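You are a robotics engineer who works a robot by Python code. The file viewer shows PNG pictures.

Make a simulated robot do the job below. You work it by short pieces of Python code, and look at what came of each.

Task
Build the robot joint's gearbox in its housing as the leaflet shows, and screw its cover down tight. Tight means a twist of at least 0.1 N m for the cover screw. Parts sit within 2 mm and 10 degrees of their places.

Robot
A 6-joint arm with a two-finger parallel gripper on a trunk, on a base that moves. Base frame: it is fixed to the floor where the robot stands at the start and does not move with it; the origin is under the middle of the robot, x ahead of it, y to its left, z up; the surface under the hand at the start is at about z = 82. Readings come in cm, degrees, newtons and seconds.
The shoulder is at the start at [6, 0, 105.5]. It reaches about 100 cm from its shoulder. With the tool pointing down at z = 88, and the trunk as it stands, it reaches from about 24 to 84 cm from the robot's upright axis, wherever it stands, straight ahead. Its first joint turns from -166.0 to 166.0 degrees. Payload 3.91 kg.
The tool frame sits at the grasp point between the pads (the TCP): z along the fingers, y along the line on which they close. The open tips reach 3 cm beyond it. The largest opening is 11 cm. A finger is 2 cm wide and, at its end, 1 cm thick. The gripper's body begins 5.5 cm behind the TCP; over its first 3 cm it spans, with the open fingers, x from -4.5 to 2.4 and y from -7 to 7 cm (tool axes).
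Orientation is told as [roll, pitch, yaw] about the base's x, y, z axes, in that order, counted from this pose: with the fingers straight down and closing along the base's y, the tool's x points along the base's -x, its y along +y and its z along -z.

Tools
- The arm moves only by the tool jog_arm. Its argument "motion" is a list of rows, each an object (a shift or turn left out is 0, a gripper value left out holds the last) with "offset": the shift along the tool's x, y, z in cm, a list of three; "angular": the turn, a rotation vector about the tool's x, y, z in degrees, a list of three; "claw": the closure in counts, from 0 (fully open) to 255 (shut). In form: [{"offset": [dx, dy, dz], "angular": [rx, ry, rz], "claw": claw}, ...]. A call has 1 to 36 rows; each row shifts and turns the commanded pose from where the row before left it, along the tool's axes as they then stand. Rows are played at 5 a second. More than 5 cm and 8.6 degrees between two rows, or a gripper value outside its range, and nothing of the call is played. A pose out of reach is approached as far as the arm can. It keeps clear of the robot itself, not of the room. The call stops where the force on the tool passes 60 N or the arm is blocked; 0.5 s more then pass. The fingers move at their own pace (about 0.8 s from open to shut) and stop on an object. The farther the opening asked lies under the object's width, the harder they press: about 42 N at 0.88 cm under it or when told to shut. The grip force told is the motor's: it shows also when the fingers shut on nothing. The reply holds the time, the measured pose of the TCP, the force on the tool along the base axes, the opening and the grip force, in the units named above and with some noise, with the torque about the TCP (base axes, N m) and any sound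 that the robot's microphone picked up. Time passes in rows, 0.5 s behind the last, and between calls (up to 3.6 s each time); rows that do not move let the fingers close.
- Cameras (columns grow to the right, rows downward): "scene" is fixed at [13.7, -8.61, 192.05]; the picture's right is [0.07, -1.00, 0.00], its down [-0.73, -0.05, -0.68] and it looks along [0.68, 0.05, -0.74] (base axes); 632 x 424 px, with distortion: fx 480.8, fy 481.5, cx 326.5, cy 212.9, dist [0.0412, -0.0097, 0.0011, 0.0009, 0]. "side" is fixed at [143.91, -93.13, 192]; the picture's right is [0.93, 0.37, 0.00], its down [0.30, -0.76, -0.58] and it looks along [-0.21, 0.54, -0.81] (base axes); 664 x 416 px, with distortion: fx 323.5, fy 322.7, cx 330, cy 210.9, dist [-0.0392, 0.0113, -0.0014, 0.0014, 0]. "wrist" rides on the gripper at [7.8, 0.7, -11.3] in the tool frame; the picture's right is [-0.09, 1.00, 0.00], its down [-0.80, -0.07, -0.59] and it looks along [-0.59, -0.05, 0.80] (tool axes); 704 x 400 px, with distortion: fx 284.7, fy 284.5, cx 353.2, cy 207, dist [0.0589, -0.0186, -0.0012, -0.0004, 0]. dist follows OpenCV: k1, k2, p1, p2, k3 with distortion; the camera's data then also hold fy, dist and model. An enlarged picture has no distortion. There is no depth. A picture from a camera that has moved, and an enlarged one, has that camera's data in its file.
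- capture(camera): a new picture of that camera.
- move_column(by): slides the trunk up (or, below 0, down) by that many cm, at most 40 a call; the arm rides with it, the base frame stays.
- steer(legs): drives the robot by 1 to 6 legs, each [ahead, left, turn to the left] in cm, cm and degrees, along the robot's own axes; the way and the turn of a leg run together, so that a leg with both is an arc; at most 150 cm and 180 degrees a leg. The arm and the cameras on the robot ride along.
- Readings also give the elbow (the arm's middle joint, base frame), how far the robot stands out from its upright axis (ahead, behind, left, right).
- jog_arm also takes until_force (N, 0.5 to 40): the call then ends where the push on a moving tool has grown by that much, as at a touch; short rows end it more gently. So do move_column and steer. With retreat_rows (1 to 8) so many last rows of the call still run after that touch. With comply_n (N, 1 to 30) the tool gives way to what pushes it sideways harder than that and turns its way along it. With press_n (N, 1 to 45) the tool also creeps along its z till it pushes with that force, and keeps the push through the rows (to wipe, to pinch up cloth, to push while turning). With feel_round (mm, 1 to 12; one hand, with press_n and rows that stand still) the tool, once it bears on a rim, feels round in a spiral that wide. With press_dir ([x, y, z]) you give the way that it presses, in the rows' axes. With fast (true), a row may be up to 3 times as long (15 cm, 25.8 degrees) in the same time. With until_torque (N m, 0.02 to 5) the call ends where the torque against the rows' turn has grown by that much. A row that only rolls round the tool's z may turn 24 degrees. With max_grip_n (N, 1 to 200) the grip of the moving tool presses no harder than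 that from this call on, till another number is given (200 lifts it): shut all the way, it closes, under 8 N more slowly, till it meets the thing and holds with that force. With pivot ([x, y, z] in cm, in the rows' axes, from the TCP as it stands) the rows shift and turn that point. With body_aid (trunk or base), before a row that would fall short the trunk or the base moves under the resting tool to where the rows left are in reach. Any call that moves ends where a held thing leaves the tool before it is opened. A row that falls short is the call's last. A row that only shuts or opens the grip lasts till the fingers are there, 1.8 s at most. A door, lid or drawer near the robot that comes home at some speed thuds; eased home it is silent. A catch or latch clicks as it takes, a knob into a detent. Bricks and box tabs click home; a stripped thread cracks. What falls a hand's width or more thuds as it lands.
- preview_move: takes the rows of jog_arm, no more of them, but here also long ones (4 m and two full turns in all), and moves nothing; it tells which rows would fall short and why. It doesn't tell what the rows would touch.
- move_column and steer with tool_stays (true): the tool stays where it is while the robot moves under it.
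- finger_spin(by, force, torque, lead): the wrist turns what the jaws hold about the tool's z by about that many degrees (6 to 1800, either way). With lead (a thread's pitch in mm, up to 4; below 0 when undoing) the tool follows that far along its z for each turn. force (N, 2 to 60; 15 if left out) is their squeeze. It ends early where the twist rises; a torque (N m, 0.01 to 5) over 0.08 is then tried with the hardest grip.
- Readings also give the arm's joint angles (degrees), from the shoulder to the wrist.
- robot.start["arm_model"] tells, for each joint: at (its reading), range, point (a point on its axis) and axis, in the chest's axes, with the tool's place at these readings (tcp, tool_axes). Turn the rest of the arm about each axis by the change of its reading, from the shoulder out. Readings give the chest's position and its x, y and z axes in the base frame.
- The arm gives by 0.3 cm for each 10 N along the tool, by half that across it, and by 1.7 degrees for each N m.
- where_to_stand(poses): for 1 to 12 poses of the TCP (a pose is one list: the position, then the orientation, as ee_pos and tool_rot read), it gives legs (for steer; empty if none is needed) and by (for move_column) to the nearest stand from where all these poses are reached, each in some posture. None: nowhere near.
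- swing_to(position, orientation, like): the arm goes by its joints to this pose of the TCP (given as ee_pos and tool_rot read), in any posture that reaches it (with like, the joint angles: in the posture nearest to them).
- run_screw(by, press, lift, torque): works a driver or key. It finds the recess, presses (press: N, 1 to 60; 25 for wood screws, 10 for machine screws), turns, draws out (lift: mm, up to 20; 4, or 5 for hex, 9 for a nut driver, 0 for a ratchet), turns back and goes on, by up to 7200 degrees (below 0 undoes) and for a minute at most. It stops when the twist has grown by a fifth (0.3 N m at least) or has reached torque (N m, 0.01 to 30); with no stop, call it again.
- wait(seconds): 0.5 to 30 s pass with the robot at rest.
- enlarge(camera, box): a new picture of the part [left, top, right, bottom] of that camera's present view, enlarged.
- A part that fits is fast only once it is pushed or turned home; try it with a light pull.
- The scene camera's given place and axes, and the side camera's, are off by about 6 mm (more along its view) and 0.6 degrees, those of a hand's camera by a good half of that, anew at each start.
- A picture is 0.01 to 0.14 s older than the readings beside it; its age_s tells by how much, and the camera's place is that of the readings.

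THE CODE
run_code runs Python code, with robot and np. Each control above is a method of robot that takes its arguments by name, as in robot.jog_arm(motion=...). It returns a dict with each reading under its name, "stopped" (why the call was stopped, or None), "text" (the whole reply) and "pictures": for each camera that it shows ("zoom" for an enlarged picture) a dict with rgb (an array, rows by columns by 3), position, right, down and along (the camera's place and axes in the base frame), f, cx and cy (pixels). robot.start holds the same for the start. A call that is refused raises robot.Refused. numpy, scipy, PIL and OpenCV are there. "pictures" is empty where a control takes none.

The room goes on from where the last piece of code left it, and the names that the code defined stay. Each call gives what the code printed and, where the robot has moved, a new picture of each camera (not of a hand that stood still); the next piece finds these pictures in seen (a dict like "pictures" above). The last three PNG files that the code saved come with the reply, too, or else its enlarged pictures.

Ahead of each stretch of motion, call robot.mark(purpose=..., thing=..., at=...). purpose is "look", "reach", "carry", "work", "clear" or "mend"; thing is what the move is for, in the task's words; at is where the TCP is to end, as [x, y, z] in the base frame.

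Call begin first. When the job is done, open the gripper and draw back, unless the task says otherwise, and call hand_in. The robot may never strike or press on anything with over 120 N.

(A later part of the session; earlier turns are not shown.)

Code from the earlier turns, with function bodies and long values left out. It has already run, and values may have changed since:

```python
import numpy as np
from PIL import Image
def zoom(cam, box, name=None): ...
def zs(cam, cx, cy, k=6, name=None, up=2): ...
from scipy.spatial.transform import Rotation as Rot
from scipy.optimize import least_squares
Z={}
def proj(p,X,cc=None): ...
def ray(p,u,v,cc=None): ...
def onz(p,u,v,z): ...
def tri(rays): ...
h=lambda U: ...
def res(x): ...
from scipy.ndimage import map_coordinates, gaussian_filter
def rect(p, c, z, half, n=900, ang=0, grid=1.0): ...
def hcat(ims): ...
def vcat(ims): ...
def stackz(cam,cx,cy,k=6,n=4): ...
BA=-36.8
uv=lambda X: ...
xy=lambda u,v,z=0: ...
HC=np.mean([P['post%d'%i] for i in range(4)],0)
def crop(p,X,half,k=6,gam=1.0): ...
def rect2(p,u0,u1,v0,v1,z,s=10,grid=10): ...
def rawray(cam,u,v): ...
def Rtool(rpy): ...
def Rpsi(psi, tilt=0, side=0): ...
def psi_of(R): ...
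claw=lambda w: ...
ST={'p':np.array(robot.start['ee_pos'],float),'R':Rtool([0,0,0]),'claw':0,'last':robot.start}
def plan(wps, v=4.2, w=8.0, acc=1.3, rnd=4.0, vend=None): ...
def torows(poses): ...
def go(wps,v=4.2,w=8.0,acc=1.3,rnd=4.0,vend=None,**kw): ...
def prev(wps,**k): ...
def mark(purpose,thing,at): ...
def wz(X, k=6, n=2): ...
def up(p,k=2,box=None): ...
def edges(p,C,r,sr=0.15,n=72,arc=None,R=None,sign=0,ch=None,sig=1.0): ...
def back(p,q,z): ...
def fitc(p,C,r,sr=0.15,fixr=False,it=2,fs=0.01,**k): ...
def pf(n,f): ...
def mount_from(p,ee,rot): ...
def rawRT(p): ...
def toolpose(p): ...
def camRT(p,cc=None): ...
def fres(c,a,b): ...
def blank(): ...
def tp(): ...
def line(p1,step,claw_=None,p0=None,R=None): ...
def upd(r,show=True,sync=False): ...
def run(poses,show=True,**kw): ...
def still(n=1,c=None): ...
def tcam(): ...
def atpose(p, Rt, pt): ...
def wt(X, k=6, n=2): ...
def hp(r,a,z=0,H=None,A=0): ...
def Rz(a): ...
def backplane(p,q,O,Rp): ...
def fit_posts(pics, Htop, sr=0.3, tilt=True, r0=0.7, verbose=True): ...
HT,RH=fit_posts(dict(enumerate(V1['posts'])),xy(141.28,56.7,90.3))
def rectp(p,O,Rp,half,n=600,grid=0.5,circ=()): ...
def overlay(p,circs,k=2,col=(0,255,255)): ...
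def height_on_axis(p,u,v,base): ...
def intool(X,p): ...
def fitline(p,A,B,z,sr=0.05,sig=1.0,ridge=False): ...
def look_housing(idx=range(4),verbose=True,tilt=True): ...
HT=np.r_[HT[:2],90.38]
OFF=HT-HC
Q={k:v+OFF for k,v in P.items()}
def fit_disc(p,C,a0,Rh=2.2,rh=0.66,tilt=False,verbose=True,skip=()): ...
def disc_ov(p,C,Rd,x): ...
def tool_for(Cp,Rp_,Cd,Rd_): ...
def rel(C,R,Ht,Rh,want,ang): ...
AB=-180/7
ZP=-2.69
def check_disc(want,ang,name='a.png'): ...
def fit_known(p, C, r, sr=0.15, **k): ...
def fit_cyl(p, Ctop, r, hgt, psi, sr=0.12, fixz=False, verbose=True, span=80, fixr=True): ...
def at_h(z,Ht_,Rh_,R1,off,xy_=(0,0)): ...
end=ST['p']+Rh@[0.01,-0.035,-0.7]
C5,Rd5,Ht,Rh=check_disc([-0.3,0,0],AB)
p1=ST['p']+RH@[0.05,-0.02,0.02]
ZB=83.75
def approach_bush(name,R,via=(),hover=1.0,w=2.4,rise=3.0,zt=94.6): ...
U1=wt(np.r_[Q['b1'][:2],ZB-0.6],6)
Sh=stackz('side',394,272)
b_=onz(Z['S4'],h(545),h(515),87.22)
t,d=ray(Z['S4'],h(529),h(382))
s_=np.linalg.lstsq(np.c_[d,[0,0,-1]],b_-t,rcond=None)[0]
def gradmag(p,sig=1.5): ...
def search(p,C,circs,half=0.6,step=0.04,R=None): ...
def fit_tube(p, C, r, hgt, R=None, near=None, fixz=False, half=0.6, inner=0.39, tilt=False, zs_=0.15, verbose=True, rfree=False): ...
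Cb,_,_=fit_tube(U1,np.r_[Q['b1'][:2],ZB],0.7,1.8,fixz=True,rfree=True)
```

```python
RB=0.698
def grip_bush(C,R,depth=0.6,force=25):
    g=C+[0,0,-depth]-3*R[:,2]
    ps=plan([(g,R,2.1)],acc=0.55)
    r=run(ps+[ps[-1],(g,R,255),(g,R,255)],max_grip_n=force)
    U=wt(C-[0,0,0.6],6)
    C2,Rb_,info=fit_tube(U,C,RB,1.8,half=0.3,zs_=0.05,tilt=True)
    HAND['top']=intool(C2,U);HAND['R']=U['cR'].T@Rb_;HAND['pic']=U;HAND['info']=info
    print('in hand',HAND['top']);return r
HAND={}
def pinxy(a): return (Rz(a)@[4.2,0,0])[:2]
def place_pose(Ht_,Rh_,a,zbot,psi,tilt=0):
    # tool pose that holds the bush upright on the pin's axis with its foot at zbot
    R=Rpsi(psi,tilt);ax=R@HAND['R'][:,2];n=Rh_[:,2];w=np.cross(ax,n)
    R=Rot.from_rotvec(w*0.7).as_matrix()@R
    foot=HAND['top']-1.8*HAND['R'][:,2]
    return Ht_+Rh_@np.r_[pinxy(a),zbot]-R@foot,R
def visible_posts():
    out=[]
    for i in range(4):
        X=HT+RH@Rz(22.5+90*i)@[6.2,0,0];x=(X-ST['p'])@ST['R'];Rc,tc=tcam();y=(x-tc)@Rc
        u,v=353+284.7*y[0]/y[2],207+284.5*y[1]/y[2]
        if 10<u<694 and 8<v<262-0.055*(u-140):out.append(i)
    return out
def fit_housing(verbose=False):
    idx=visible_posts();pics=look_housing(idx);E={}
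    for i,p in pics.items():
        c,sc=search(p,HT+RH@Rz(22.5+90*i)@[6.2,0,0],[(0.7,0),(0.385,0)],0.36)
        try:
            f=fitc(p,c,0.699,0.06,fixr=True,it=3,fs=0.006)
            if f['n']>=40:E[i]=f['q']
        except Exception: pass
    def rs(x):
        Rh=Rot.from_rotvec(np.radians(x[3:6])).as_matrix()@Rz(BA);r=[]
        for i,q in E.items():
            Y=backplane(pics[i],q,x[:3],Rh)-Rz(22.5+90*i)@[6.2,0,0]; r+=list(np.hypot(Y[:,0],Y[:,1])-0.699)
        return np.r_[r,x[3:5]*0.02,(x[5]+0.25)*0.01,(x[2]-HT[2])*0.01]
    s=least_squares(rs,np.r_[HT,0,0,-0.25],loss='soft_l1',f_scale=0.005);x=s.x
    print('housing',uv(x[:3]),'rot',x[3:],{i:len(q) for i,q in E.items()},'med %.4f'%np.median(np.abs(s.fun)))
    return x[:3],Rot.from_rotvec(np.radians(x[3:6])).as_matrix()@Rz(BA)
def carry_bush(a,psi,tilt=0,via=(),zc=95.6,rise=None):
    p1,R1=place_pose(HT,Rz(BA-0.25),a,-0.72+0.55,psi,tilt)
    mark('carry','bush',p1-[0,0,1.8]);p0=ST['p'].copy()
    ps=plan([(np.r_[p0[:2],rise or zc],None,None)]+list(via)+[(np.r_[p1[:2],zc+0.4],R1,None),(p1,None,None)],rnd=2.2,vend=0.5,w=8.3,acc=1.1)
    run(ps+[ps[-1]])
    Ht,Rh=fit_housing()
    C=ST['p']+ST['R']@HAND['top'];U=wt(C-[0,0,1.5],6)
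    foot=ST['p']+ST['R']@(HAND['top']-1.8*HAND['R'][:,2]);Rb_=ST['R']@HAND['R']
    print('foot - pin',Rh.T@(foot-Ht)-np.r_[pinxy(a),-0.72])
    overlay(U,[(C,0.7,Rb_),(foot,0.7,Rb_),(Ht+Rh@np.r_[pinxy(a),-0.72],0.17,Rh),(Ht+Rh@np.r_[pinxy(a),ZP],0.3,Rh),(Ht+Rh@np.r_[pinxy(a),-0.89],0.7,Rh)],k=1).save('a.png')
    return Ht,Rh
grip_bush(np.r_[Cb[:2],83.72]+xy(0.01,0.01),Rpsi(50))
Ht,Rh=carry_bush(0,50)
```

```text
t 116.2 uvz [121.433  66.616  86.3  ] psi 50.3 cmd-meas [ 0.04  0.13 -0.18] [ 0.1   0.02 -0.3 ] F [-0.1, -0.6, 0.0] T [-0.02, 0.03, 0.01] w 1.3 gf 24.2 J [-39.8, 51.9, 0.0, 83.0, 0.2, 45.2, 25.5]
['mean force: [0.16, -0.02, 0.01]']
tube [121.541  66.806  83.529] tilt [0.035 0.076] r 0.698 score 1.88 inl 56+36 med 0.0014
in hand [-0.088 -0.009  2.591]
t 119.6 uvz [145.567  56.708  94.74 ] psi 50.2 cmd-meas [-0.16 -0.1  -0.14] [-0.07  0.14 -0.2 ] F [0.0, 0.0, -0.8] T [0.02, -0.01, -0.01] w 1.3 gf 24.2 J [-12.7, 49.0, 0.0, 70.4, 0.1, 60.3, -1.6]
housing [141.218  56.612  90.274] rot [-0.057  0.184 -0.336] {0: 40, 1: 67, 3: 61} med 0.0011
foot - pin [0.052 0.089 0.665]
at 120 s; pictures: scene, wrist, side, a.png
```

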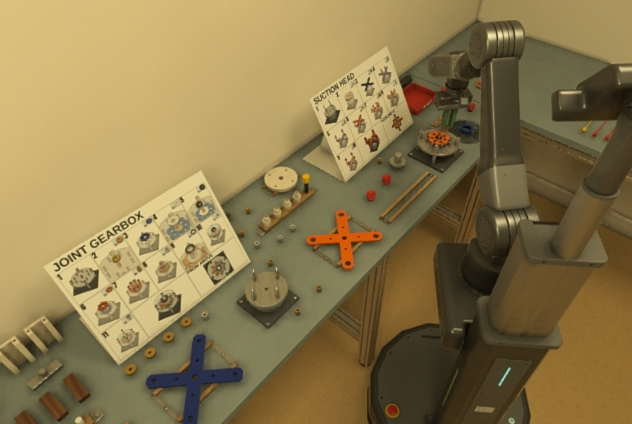

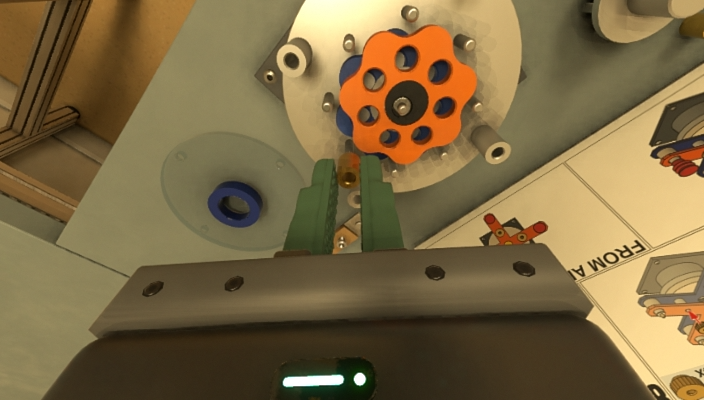

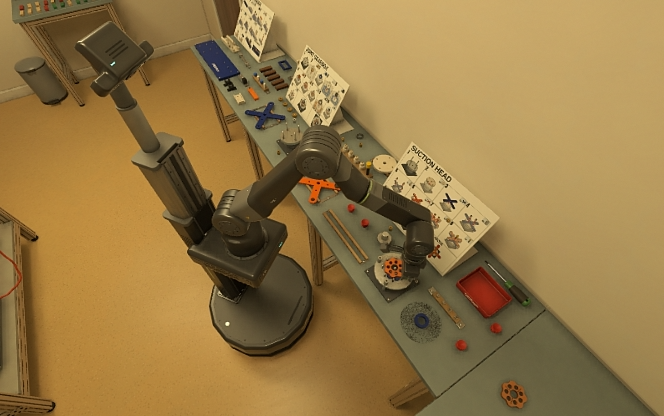

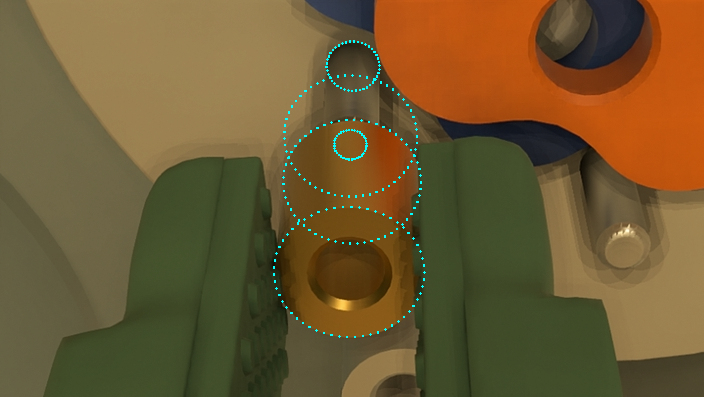

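```python
f1=fitc(U1,np.r_[Cb[:2],83.72]+xy(0.01,0.01),0.39,0.03,fs=0.004,it=3);pf('hover chamfer',f1)
U=HAND['pic'];C2=U['cp']+U['cR']@HAND['top']
f2=fitc(U,C2,f1['r'],0.03,fs=0.004,it=3);pf('hand chamfer',f2)
_,t=camRT(U);print(intool(t+(f2['C']-t)*f1['r']/f2['r'],U))
def fit_tube2(p,C,R,r=RB,hgt=1.8,rc=None,zp=0.07,zref=None):
    # in the hand: only arcs clear of the fingers, plus the chamfer
    _,t=camRT(p);d=R.T@(t-C);near=np.degrees(np.arctan2(d[1],d[0]))-BA;x=np.r_[C,0,0];zref=C[2] if zref is None else zref
    for it in range(2):
        Rx=Rot.from_rotvec(np.radians(np.r_[x[3:5],0])).as_matrix()@R
        qa=np.vstack([edges(p,x[:3],r,0.03,R=Rx,arc=(a-50,a+50),n=25) for a in (near,near+180)])
        qb=edges(p,x[:3]-hgt*Rx[:,2],r,0.04,arc=(near-55,near+55),n=30,R=Rx);qc=edges(p,x[:3],rc,0.025,R=Rx,n=60)
        def rs(x):
            Rx=Rot.from_rotvec(np.radians(np.r_[x[3:5],0])).as_matrix()@R
            n=lambda A:np.hypot(A[:,0],A[:,1])
            return np.r_[n(backplane(p,qa,x[:3],Rx))-r,n(backplane(p,qb,x[:3]-hgt*Rx[:,2],Rx))-r,n(backplane(p,qc,x[:3],Rx))-rc]
        def rs2(x):
            e=rs(x);return np.r_[np.sign(e)*0.004*np.sqrt(np.log1p((e/0.004)**2))/0.008,(x[2]-zref)/zp,x[3:5]/1.0]
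        x=least_squares(rs2,x).x
    e=rs(x);print('hand fit',uv(x[:3]),x[3:],'med %.4f'%np.median(np.abs(e)),int((np.abs(e)<0.01).sum()),len(e))
    return x[:3],Rot.from_rotvec(np.radians(np.r_[x[3:5],0])).as_matrix()@R
RC=f1['r']
C3,R3=fit_tube2(U,C2,np.eye(3),rc=RC,zref=83.66);print(intool(C3,U))
up(U).save('a.png')
```

```text
hover chamfer [121.48   66.745  83.72 ] r 0.396 n 59 rms 0.0012
hand chamfer [121.541  66.806  83.529] r 0.397 n 65 rms 0.0012
[-0.067 -0.006  2.555]
hand fit [121.534  66.799  83.545] [0.067 0.022] med 0.0010 134 134
[-0.079 -0.007  2.575]
at 120 s; pictures: a.png
```

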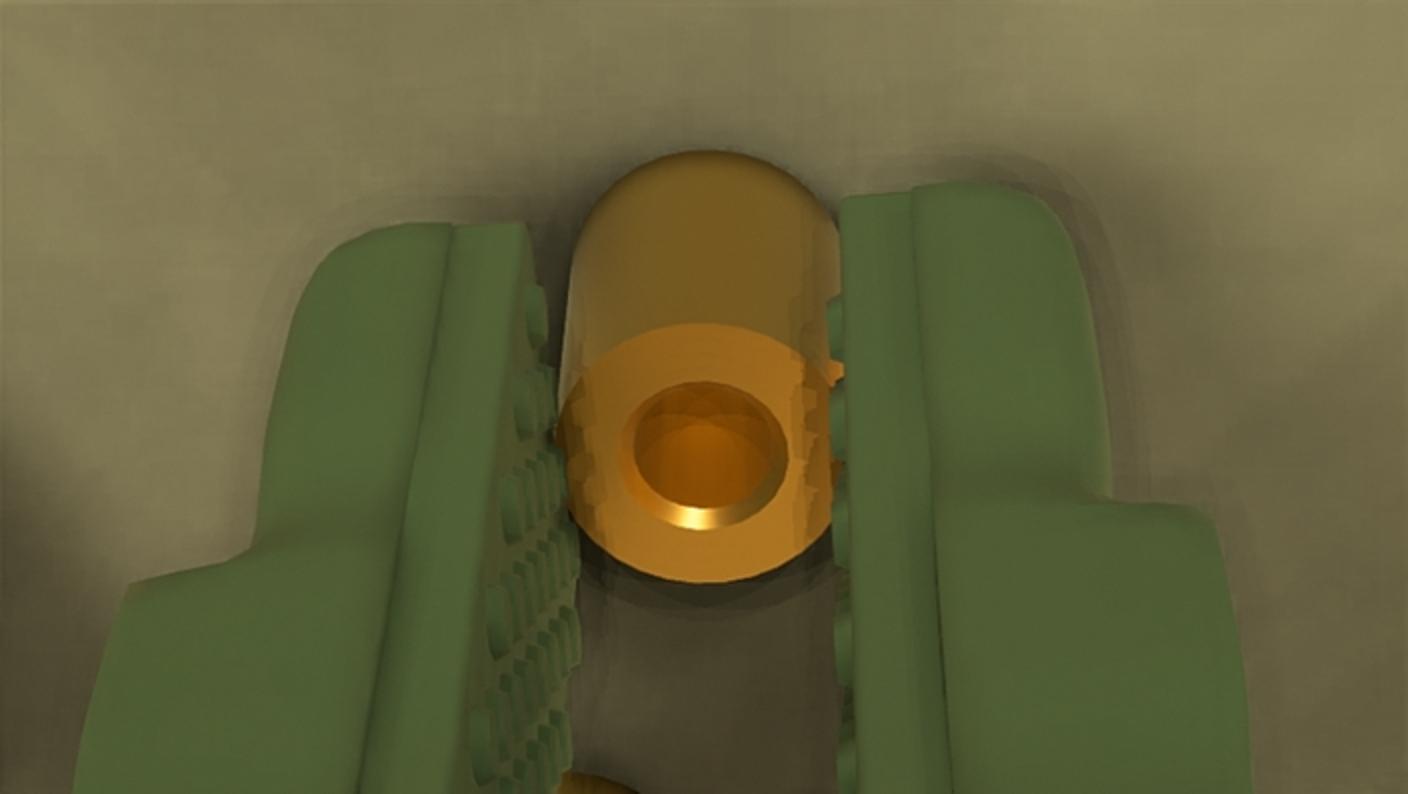

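```python
HAND['top']=intool(C3,U)
def lower_bush(a,Ht,Rh,clear=0.08,F=7):
    R1=ST['R'];foot=HAND['top']-1.8*HAND['R'][:,2]
    at=lambda z:Ht+Rh@np.r_[pinxy(a),z]-R1@foot
    tips=max(-(R1@np.array([sx,0,3.0]))[2] for sx in(-1,1))      # depth of the lowest fingertip corner under the TCP
    zend=-0.89+clear+tips+(R1@foot)[2]
    p1=at(-0.55);p2=at(-1.05);p3=at(zend)
    r=run(line(p1,0.22)+line(p2,0.12,p0=p1)+line(p3,0.17,p0=p2),until_force=F)
    Ht2,Rh2=fit_housing();d=Rh2.T@(ST['p']+R1@foot-Ht2)-np.r_[pinxy(a),0];print('foot at',d,'wanted',round(zend,2))
    return r,Ht2,Rh2,d,zend
r,Ht2,Rh2,d,zend=lower_bush(0,Ht,Rh)
U=wt(ST['p']-[0,0,3.2],5);Image.fromarray(U['rgb']).save('a.png')
```

```text
t 122.9 uvz [145.461  56.667  92.67 ] psi 50.2 cmd-meas [-0.11 -0.14 -0.21] [-0.07  0.14 -0.2 ] F [-1.0, -0.8, -0.2] T [-0.07, 0.03, 0.02] w 1.3 gf 23.9 J [-12.8, 50.7, 0.0, 71.2, 0.1, 57.8, -1.5]
housing [141.258  56.591  90.225] rot [ 0.022 -0.011 -0.317] {1: 49, 3: 63} med 0.0009
foot at [-0.044  0.013 -2.143] wanted -2.18
at 123 s; pictures: scene, wrist, side, a.png
```

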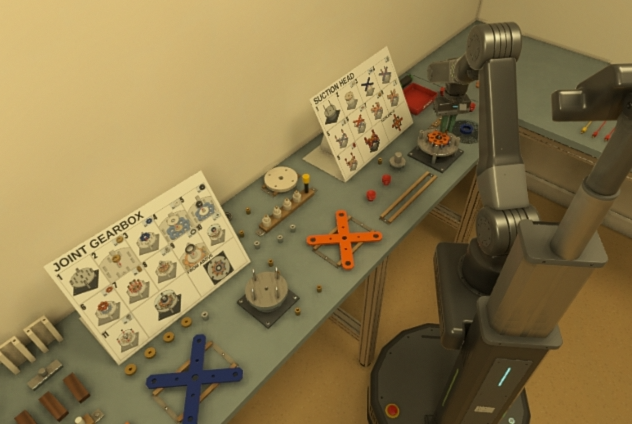

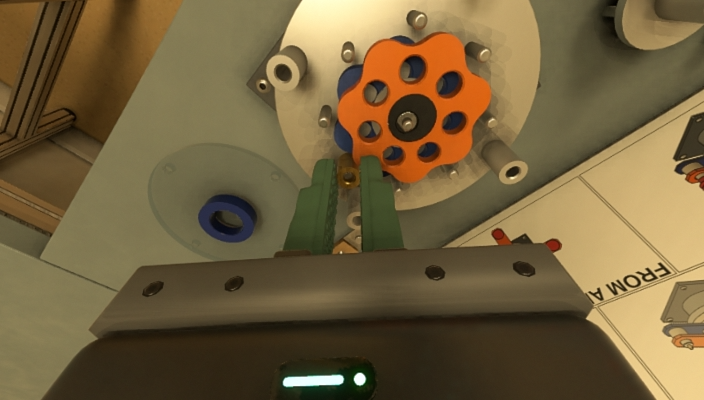

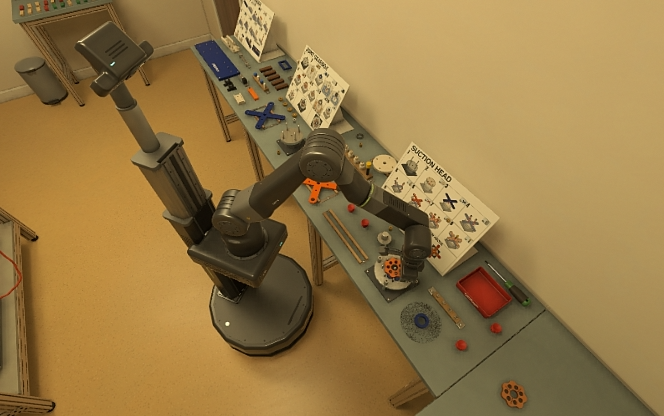

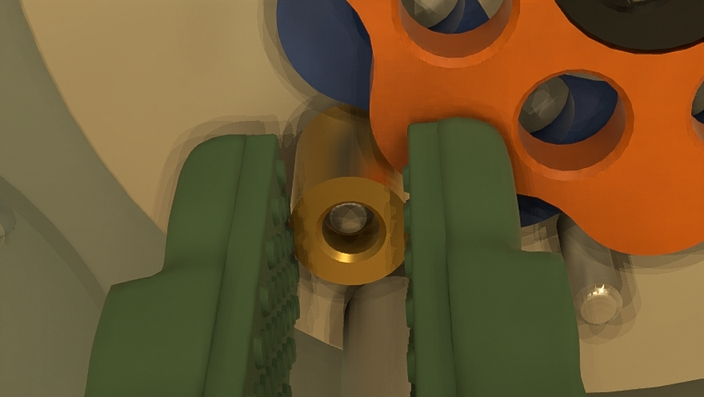

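```python
def release_bush(a,Ht_,Rh_):
    mark('clear','bush',ST['p']+[0,0,3])
    run(still(2,claw(2.0)))
    Ht_,Rh_=fit_housing()
    X=Ht_+Rh_@np.r_[pinxy(a),-0.89];U=wt(X,6)
    best=None;G=np.sqrt(gradmag(U));t=np.linspace(0,2*np.pi,60,endpoint=False)
    for dz in np.arange(-0.2,1.0,0.02):
        ring=np.vstack([X+np.c_[r*np.cos(t),r*np.sin(t),np.full(60,dz)] for r in (0.698,0.396)]);q=proj(U,ring)
        sc=map_coordinates(G,[q[:,1],q[:,0]],order=1).mean()
        if best is None or sc>best[0]:best=(sc,dz)
    print('bush top over its seat: %.2f'%best[1])
    overlay(U,[(X,0.7,Rh_),(X+[0,0,0.17],0.17,Rh_)],k=1).save('a.png');return best[1]
release_bush(0,Ht2,Rh2)
```

```text
t 123.8 uvz [145.431  56.707  92.69 ] psi 50.2 cmd-meas [-0.08 -0.18 -0.23] [-0.05  0.04 -0.2 ] F [1.2, -0.3, 0.1] T [0.03, 0.01, 0.03] w 1.96 gf 0.0 J [-12.8, 50.7, 0.0, 71.2, 0.1, 57.9, -1.5]
['mean force: [0.16, -0.16, -0.14]']
housing [141.281  56.557  90.278] rot [ 0.043  0.133 -0.353] {0: 70, 1: 72, 3: 62} med 0.0010
bush top over its seat: -0.00
at 124 s; pictures: scene, wrist, side, a.png
```

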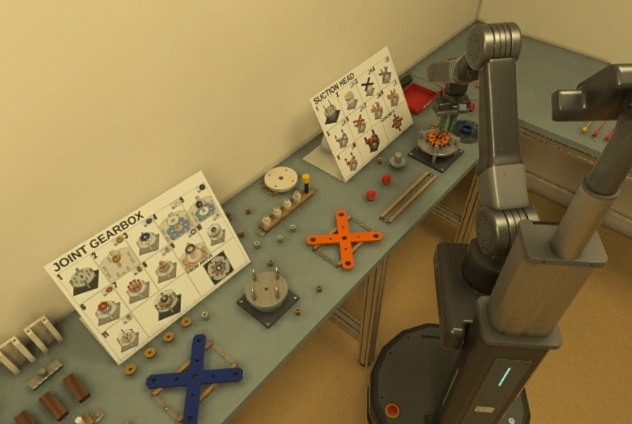

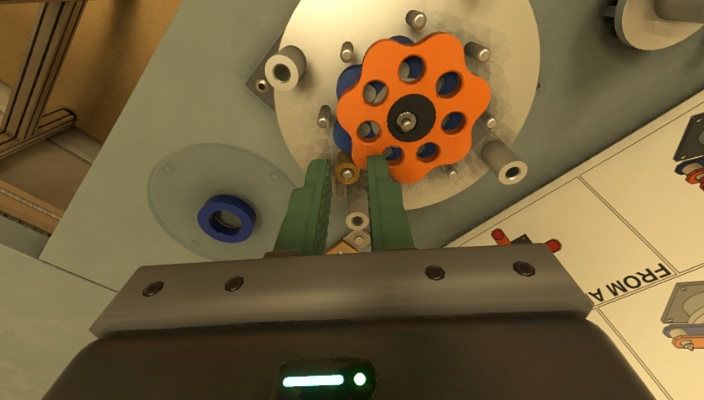

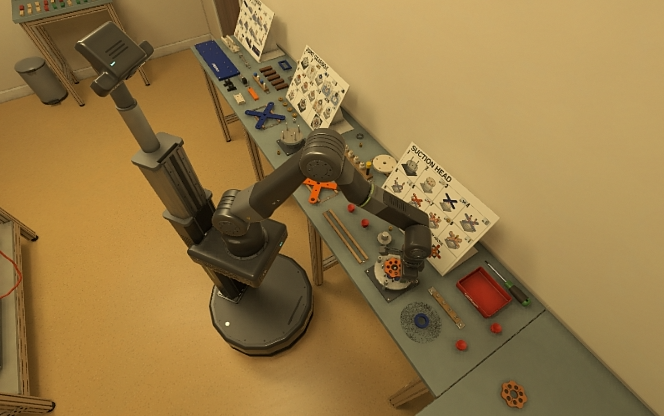

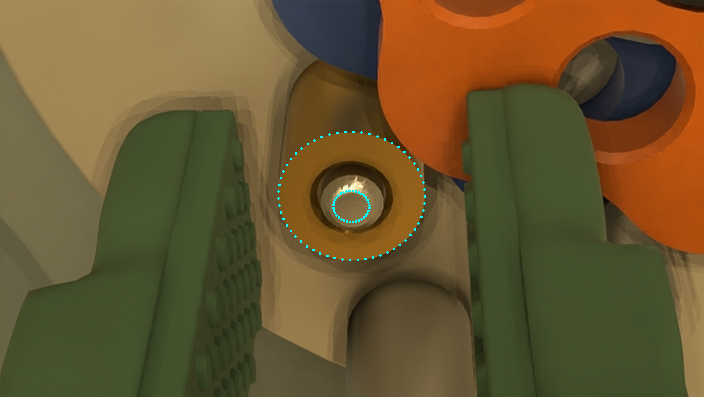

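```python
HT=xy(141.26,56.6,90.29); ZB=83.72
def grip_bush(C,R,depth=0.66,force=25):
    g=C+[0,0,-depth]-3*R[:,2]
    ps=plan([(g,R,2.1)],acc=0.55)
    r=run(ps+[ps[-1],(g,R,255),(g,R,255)],max_grip_n=force)
    assert 1.2<r['width']<1.45,'no grip'
    U=wt(C-[0,0,0.6],6)
    C2,Rb_,info=fit_tube(U,C-[0,0,0.1],RB,1.8,half=0.3,zs_=0.05,tilt=True,verbose=False)
    C2,Rb_=fit_tube2(U,C2,Rb_,rc=RC,zref=C[2]-0.1)
    HAND['top']=intool(C2,U);HAND['R']=U['cR'].T@Rb_;HAND['pic']=U
    print('in hand',HAND['top']);assert np.hypot(*HAND['top'][:2])<0.5
def find_bush(name):
    C=np.r_[Q[name][:2],ZB];U=wt(C-[0,0,0.5],5)
    Image.fromarray(U['rgb']).save('b.png')
    C,_,info=fit_tube(U,C,RB,1.8,half=0.8)
    assert info[0]>=50 and info[1]>=20 and abs(C[2]-ZB)<0.35,'bush not found'
    return C
def set_bush(a,psi,tilt=0,via=(),rise=None):
    Ht,Rh=carry_bush(a,psi,tilt,via,rise=rise)
    r,Ht2,Rh2,d,zend=lower_bush(a,Ht,Rh)
    assert not r['stopped'] or d[2]<-2.0,'stalled'
    return release_bush(a,Ht2,Rh2)
approach_bush('b0',Rpsi(75))
Cb=find_bush('b0');grip_bush(Cb,Rpsi(75))
set_bush(180,65)
```

```text
t 126.6 uvz [124.688  69.026  87.79 ] psi 75.1 cmd-meas [-0.02 -0.18 -0.07] [-0.28  0.03 -0.1 ] F [0.4, 1.0, 0.0] T [0.02, -0.01, 0.01] w 2.39 gf 0.0 J [-37.1, 53.1, 0.0, 76.5, 0.3, 50.2, -2.1]
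tube [124.764  68.749  83.626] tilt [-0.156  0.075] r 0.698 score 2.70 inl 72+40 med 0.0007
t 129.3 uvz [124.93  68.62  86.04] psi 75.2 cmd-meas [-0.17  0.13 -0.07] [ 0.09  0.2  -0.2 ] F [0.3, -0.8, 0.6] T [0.04, 0.01, -0.02] w 1.29 gf 24.7 J [-37.0, 54.8, 0.0, 76.9, -0.1, 48.2, -2.0]
['mean force: [-0.09, 0.0, -0.22]']
hand fit [124.803  68.86   83.674] [-0.039 -0.045] med 0.0007 134 136
in hand [-0.117 -0.009  2.292]
t 132.2 uvz [137.243  56.451  94.3  ] psi 65.2 cmd-meas [-0.23  0.06 -0.09] [ 0.1  -0.09 -0.2 ] F [0.2, -0.4, -0.5] T [-0.02, 0.02, -0.03] w 1.29 gf 24.6 J [-19.3, 43.3, 0.0, 82.5, 0.4, 54.1, -10.1]
housing [141.231  56.772  90.173] rot [ 0.208 -0.067 -0.377] {0: 72, 2: 61, 3: 72} med 0.0012
foot - pin [ 0.03  -0.181  0.663]
t 135.3 uvz [137.147  56.679  92.57 ] psi 65.3 cmd-meas [-0.17  0.02 -0.2 ] [-0.31  0.04 -0.3 ] F [-3.2, -2.2, 1.7] T [-0.07, 0.15, -0.01] w 1.29 gf 24.3 J [-19.4, 45.1, 0.0, 82.8, 0.8, 51.8, -10.3]
housing [141.212  56.739  90.204] rot [-0.114  0.117 -0.333] {2: 53, 3: 72} med 0.0013
foot at [ 0.018  0.049 -1.926] wanted -1.9
t 136.3 uvz [137.141  56.787  92.59 ] psi 65.3 cmd-meas [-0.16 -0.09 -0.22] [-0.26 -0.05 -0.3 ] F [-0.2, -0.6, 0.4] T [-0.04, -0.01, 0.01] w 1.98 gf 0.1 J [-19.4, 45.2, 0.0, 82.7, 0.8, 51.9, -10.3]
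['mean force: [-1.27, -0.36, 1.23]']
housing [141.163  56.623  90.242] rot [-0.194  0.076 -0.354] {2: 61, 3: 72} med 0.0011
bush top over its seat: -0.02
at 136 s; pictures: scene, wrist, side, b.png, a.png
```

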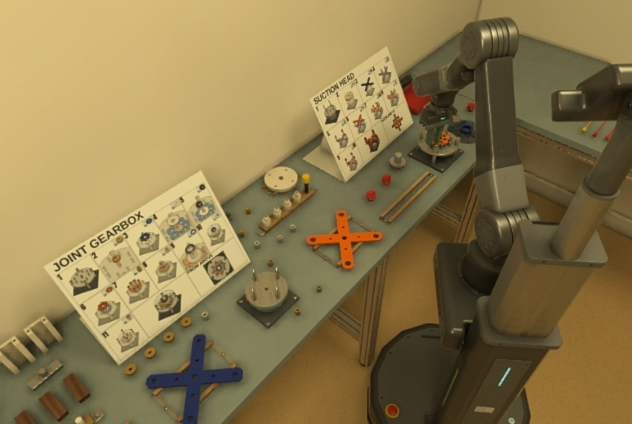

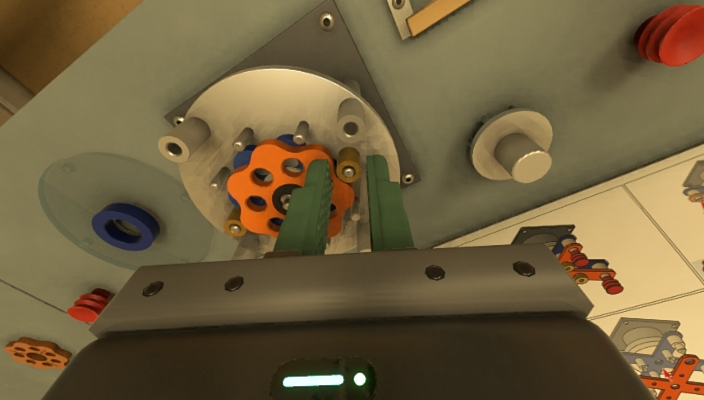

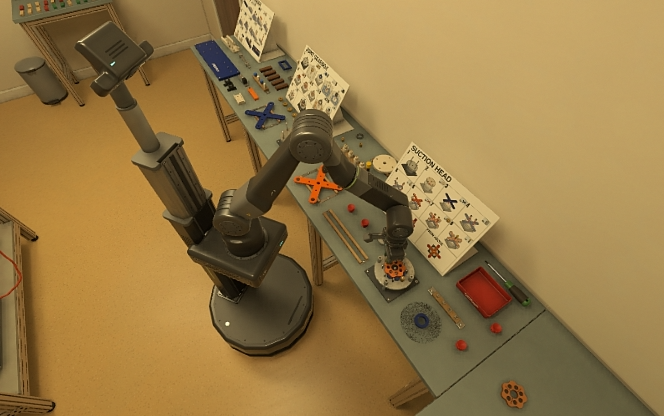

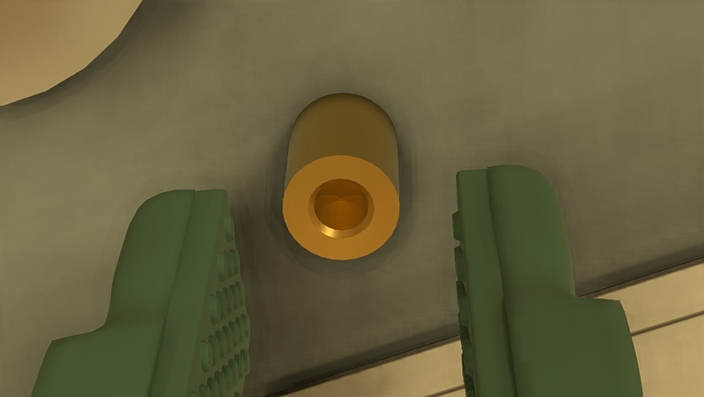

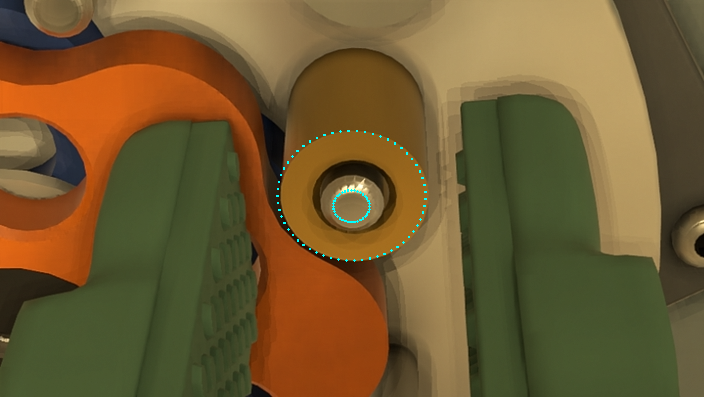

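```python
HT=xy(141.23,56.64,90.25)
_lower=lower_bush
def set_bush(a,psi,tilt=0,via=(),rise=None):
    Ht,Rh=carry_bush(a,psi,tilt,via,rise=rise)
    Hb=np.r_[0.7*Ht[:2]+0.3*HT[:2],Ht[2]]
    r,Ht2,Rh2,d,zend=lower_bush(a,Hb,Rh)
    assert not r['stopped'] or d[2]<zend+0.15,'stalled'
    return release_bush(a,Ht2,Rh2)
approach_bush('b6',Rpsi(112))
Cb=find_bush('b6');grip_bush(Cb,Rpsi(112))
set_bush(90,112,rise=92,via=[(xy(128,59,96),None,None)])
```

```text
t 141.7 uvz [71.387 50.295 87.91 ] psi 112.3 cmd-meas [-0.06  0.16 -0.19] [-0.14  0.24 -0.3 ] F [-0.2, 0.8, -0.5] T [-0.02, -0.03, 0.01] w 2.4 gf 0.0 J [-105.2, 43.9, 0.0, 97.8, -0.3, 38.2, 29.1]
tube [71.248 50.812 83.479] tilt [-0.013  0.353] r 0.698 score 2.84 inl 72+36 med 0.0009
t 144.1 uvz [71.35  50.679 86.11 ] psi 112.3 cmd-meas [-0.1   0.13 -0.29] [-0.36  0.2  -0.3 ] F [0.1, -0.1, 2.5] T [0.01, 0.05, 0.0] w 1.29 gf 24.7 J [-104.8, 46.5, 0.0, 97.5, -0.3, 35.7, 28.8]
['mean force: [-0.19, -0.2, 0.77]']
hand fit [71.262 50.811 83.506] [-0.039 -0.148] med 0.0008 136 139
in hand [ 0.006 -0.012  2.313]
t 150.1 uvz [141.44   60.839  94.24 ] psi 112.2 cmd-meas [-0.2  -0.01 -0.05] [-0.3   0.22 -0.2 ] F [1.0, 0.1, 0.7] T [0.0, 0.03, 0.0] w 1.28 gf 24.8 J [-18.3, 49.4, 0.0, 70.6, 0.8, 59.4, -58.4]
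housing [141.143  56.599  90.439] rot [-0.295  0.316 -0.41 ] {0: 72, 2: 54} med 0.0009
foot - pin [0.075 0.044 0.392]
t 153.0 uvz [141.378  60.806  92.75 ] psi 112.3 cmd-meas [-0.19 -0.02 -0.14] [-0.18  0.29 -0.3 ] F [1.5, -1.2, 0.4] T [-0.01, -0.08, 0.02] w 1.28 gf 25.4 J [-18.4, 50.4, 0.0, 71.4, 0.6, 57.3, -58.2]
housing [141.201  56.634  90.272] rot [-0.164  0.492 -0.423] {0: 72, 2: 72} med 0.0009
foot at [-0.026 -0.024 -1.746] wanted -1.91
t 154.2 uvz [141.398  60.696  92.78 ] psi 112.3 cmd-meas [-0.21  0.09 -0.17] [-0.09 -0.15 -0.3 ] F [-0.7, -0.2, 0.5] T [-0.02, 0.02, 0.01] w 2.0 gf 0.1 J [-18.3, 50.7, 0.0, 70.9, 0.8, 58.1, -58.4]
['mean force: [0.62, -0.21, 0.27]']
housing [141.233  56.642  90.358] rot [-0.101 -0.056 -0.426] {0: 72, 2: 72} med 0.0009
bush top over its seat: -0.02
at 154 s; pictures: scene, wrist, side, b.png, a.png
```

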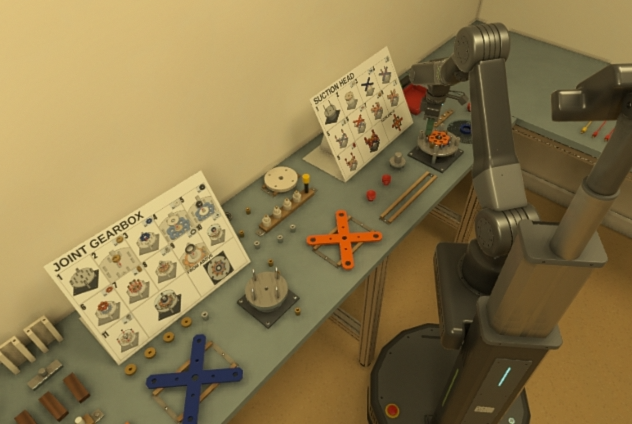

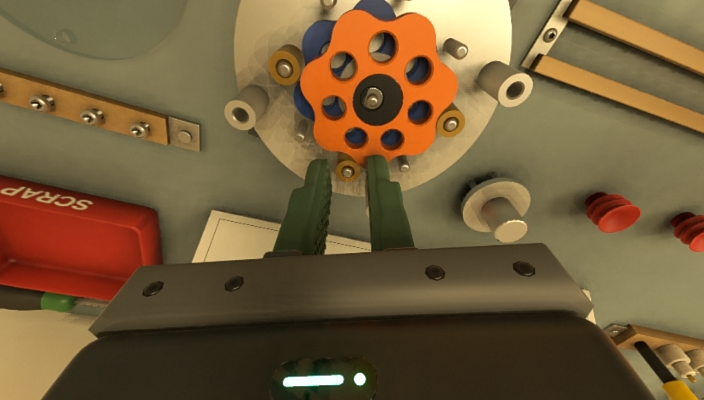

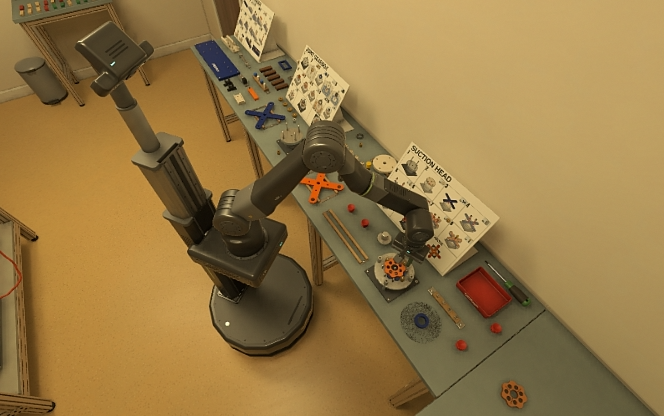

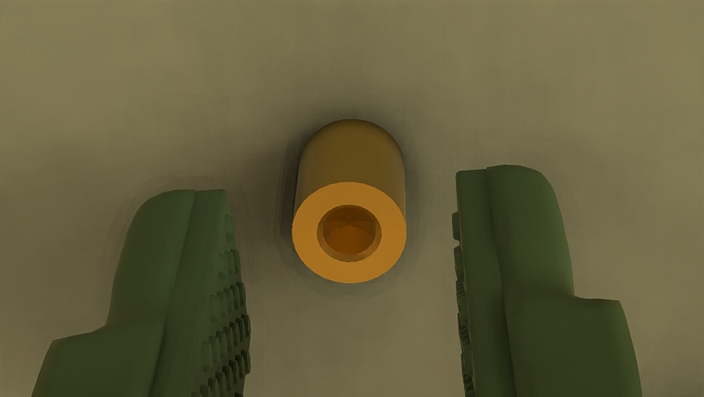

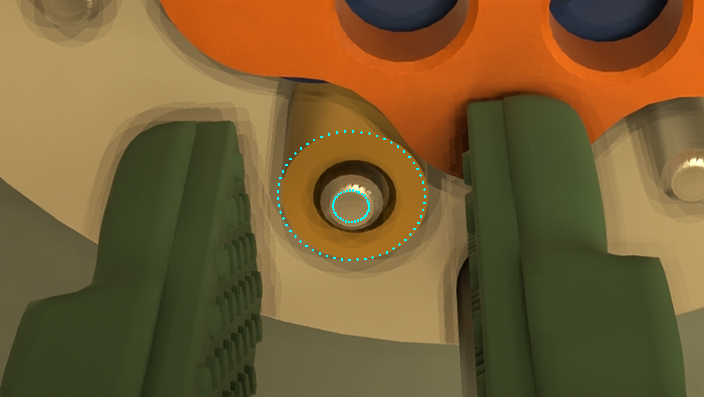

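```python
for k in ('b2','b3','b4','b5','b7'): Q[k]=Q[k]+xy(-0.07,0.33,0)
ZB=83.5;HT=xy(141.22,56.64,90.3)
R7=Rpsi(110,12)
approach_bush('b7',R7,hover=1.2)
Cb=find_bush('b7');grip_bush(Cb,R7,depth=0.6)
set_bush(315,105,12,rise=92,via=[(xy(128,52,96),None,None)])
```

```text
t 160.5 uvz [62.662 49.488 87.91 ] psi 110.1 cmd-meas [-0.18  0.29 -0.28] [ 0.08  0.28 -0.14] F [-0.8, 0.0, 0.2] T [0.03, 0.0, 0.01] w 2.37 gf 0.1 J [-114.9, 46.5, 0.0, 96.4, -16.9, 28.9, 55.0]
tube [62.091 50.534 83.456] tilt [0.008 0.434] r 0.698 score 2.72 inl 72+36 med 0.0007
t 162.8 uvz [62.581 49.614 85.99 ] psi 110.0 cmd-meas [-0.28  0.33 -0.2 ] [-0.06 -0.19 -0.04] F [-0.2, -0.1, 1.5] T [0.02, 0.02, 0.01] w 1.27 gf 24.2 J [-114.6, 48.9, 0.0, 96.5, -17.6, 26.3, 55.8]
['mean force: [-0.06, 0.04, 0.36]']
hand fit [62.083 50.579 83.557] [-0.033 -0.006] med 0.0012 125 128
in hand [-0.19  -0.008  2.323]
t 169.5 uvz [144.457  53.018  94.34 ] psi 105.6 cmd-meas [-0.11 -0.02 -0.18] [-0.49  0.15 -0.6 ] F [-0.5, 0.2, -2.0] T [-0.02, -0.01, -0.03] w 1.26 gf 24.2 J [-6.8, 44.6, 0.0, 78.6, 14.4, 51.6, -71.2]
housing [141.263  56.66   90.357] rot [-0.373  0.406 -0.622] {0: 41, 2: 72, 3: 70} med 0.0014
foot - pin [-0.023  0.002  0.47 ]
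t 172.2 uvz [144.613  53.11   93.4  ] psi 105.6 cmd-meas [-0.26 -0.12  0.  ] [-0.37  0.2  -0.58] F [0.0, -0.6, 1.1] T [0.0, 0.0, 0.01] w 1.26 gf 24.6 J [-6.7, 45.5, 0.0, 78.7, 14.6, 50.7, -71.6]
["stopped in row 11: the force on the tool changed by as much as was asked; the commanded pose now lies on the row's line, as far along as the tool got"]
housing [141.199  56.658  90.47 ] rot [-0.278  0.415 -0.565] {2: 50, 3: 47} med 0.0011
foot at [ 0.05  -0.007 -1.113] wanted -1.7
Traceback (most recent call last):
  File "code62", line 7, in <module>
    set_bush(315,105,12,rise=92,via=[(xy(128,52,96),None,None)])
    ~~~~~~~~^^^^^^^^^^^^^^^^^^^^^^^^^^^^^^^^^^^^^^^^^^^^^^^^^^^^
  File "code61", line 8, in set_bush
    assert not r['stopped'] or d[2]<zend+0.15,'stalled'
           ^^^^^^^^^^^^^^^^^^^^^^^^^^^^^^^^^^
AssertionError: stalled
at 172 s; pictures: scene, wrist, side, b.png, a.png
```

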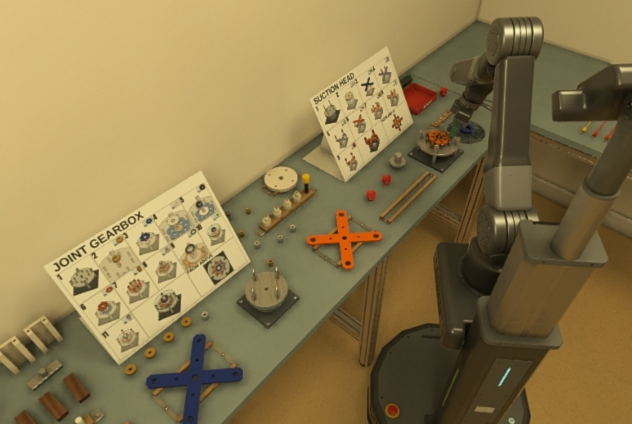

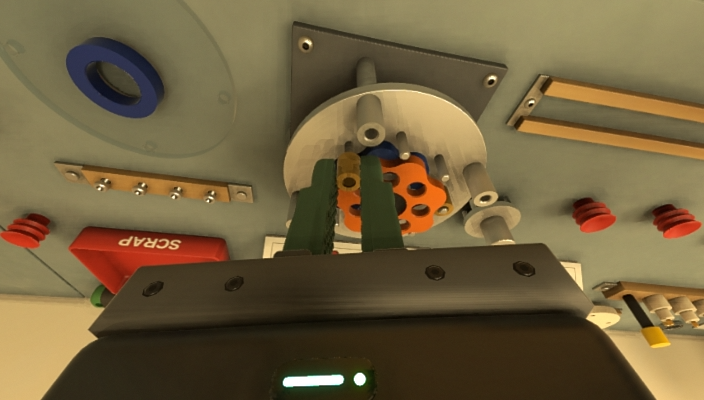

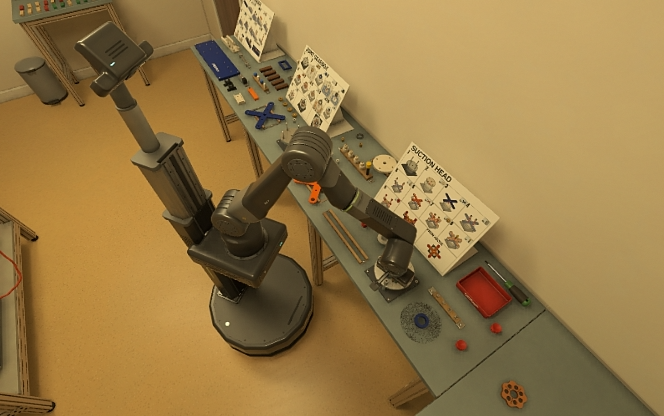

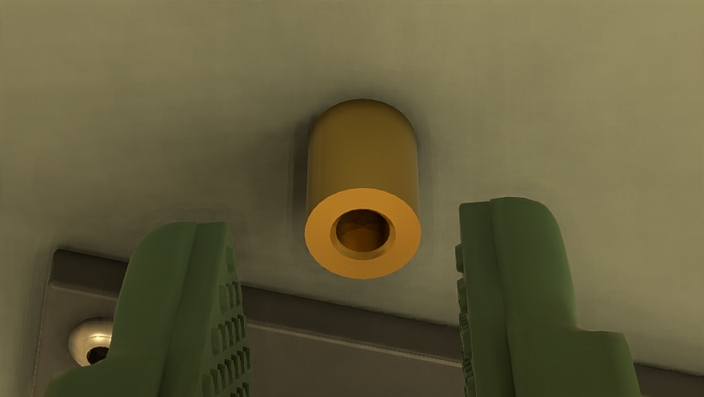

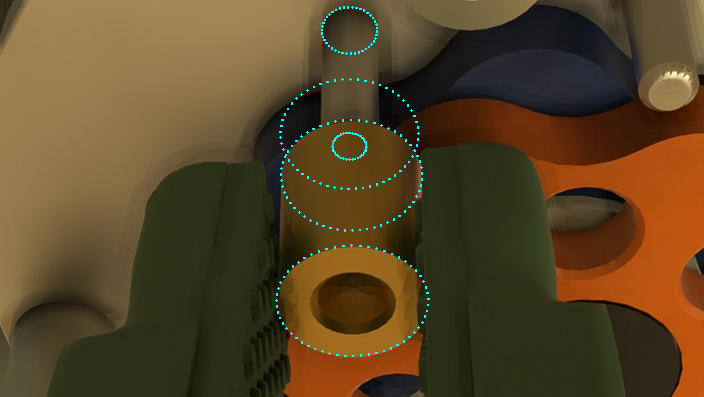

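```python
Ht,Rh=fit_housing()
C=ST['p']+ST['R']@HAND['top'];U=wt(C-[0,0,1.0],6,n=3)
C2,Rb_=fit_tube2(U,C,ST['R']@HAND['R'],rc=RC,zp=0.3);print(intool(C2,U),HAND['top'],Rh.T@(C2-1.8*Rb_[:,2]-Ht)-np.r_[pinxy(315),0])
overlay(U,[(C2,0.7,Rb_),(C2-1.8*Rb_[:,2],0.7,Rb_)]).point(lambda x:255*(x/255)**0.75).save('a.png')
Sc=stackz('scene',447,138);up(Sc,2,(150,80,480,340)).save('b.png')
```

```text
housing [141.2    56.656  90.472] rot [-0.285  0.408 -0.569] {2: 50, 3: 45} med 0.0010
hand fit [144.192  53.644  91.192] [0.909 0.542] med 0.0010 134 137
[-0.191 -0.014  2.303] [-0.19  -0.008  2.323] [ 0.024  0.005 -1.096]
at 172 s; pictures: a.png, b.png
```

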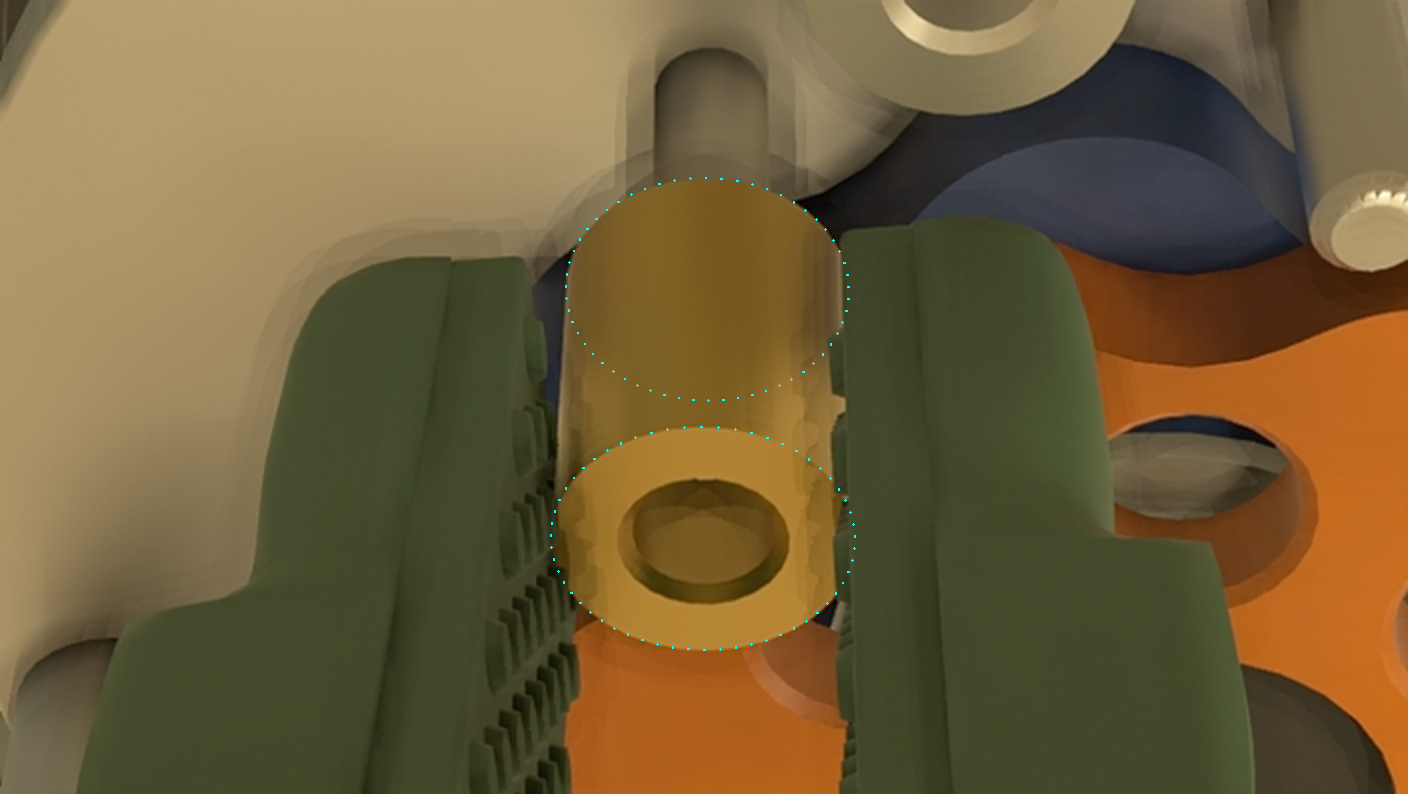

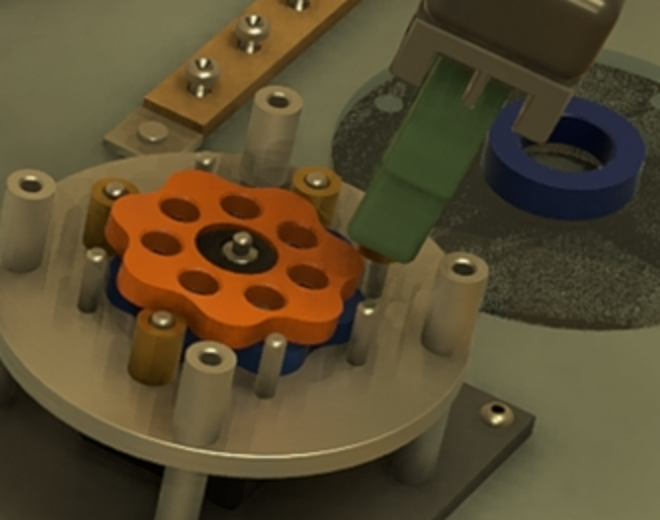

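```python
Sc=stackz('scene',440,140,n=6)
a=rectp(Sc,HC+[0,0,-0.89],Rz(BA),5.3,760,0,[(*pinxy(45*k),0.7) for k in range(8)]+[(-0.3,0,1.22)]+[(*(Rz(AB+k*360/7)@[2.2,0,0]+[-0.3,0,0])[:2],0.675) for k in range(7)])
U3=wt(Ht+Rh@[1.5,-2.5,-1.2],3.5)
X=lambda x,y,z:Ht+Rh@[x,y,z]
b=overlay(U3,[(X(*pinxy(315),ZP),0.3,Rh),(X(*pinxy(270),ZP),0.3,Rh),(X(*pinxy(270),-0.72),0.17,Rh),(X(*pinxy(315),-0.89),0.7,Rh)]+[(X(*(Rz(AB+k*360/7)@[2.2,0,0]+[-0.3,0,0])[:2],-0.89),0.675,Rh) for k in range(7)])
a.save('a.png');b.save('b.png')
```

```text
at 172 s; pictures: a.png, b.png
```

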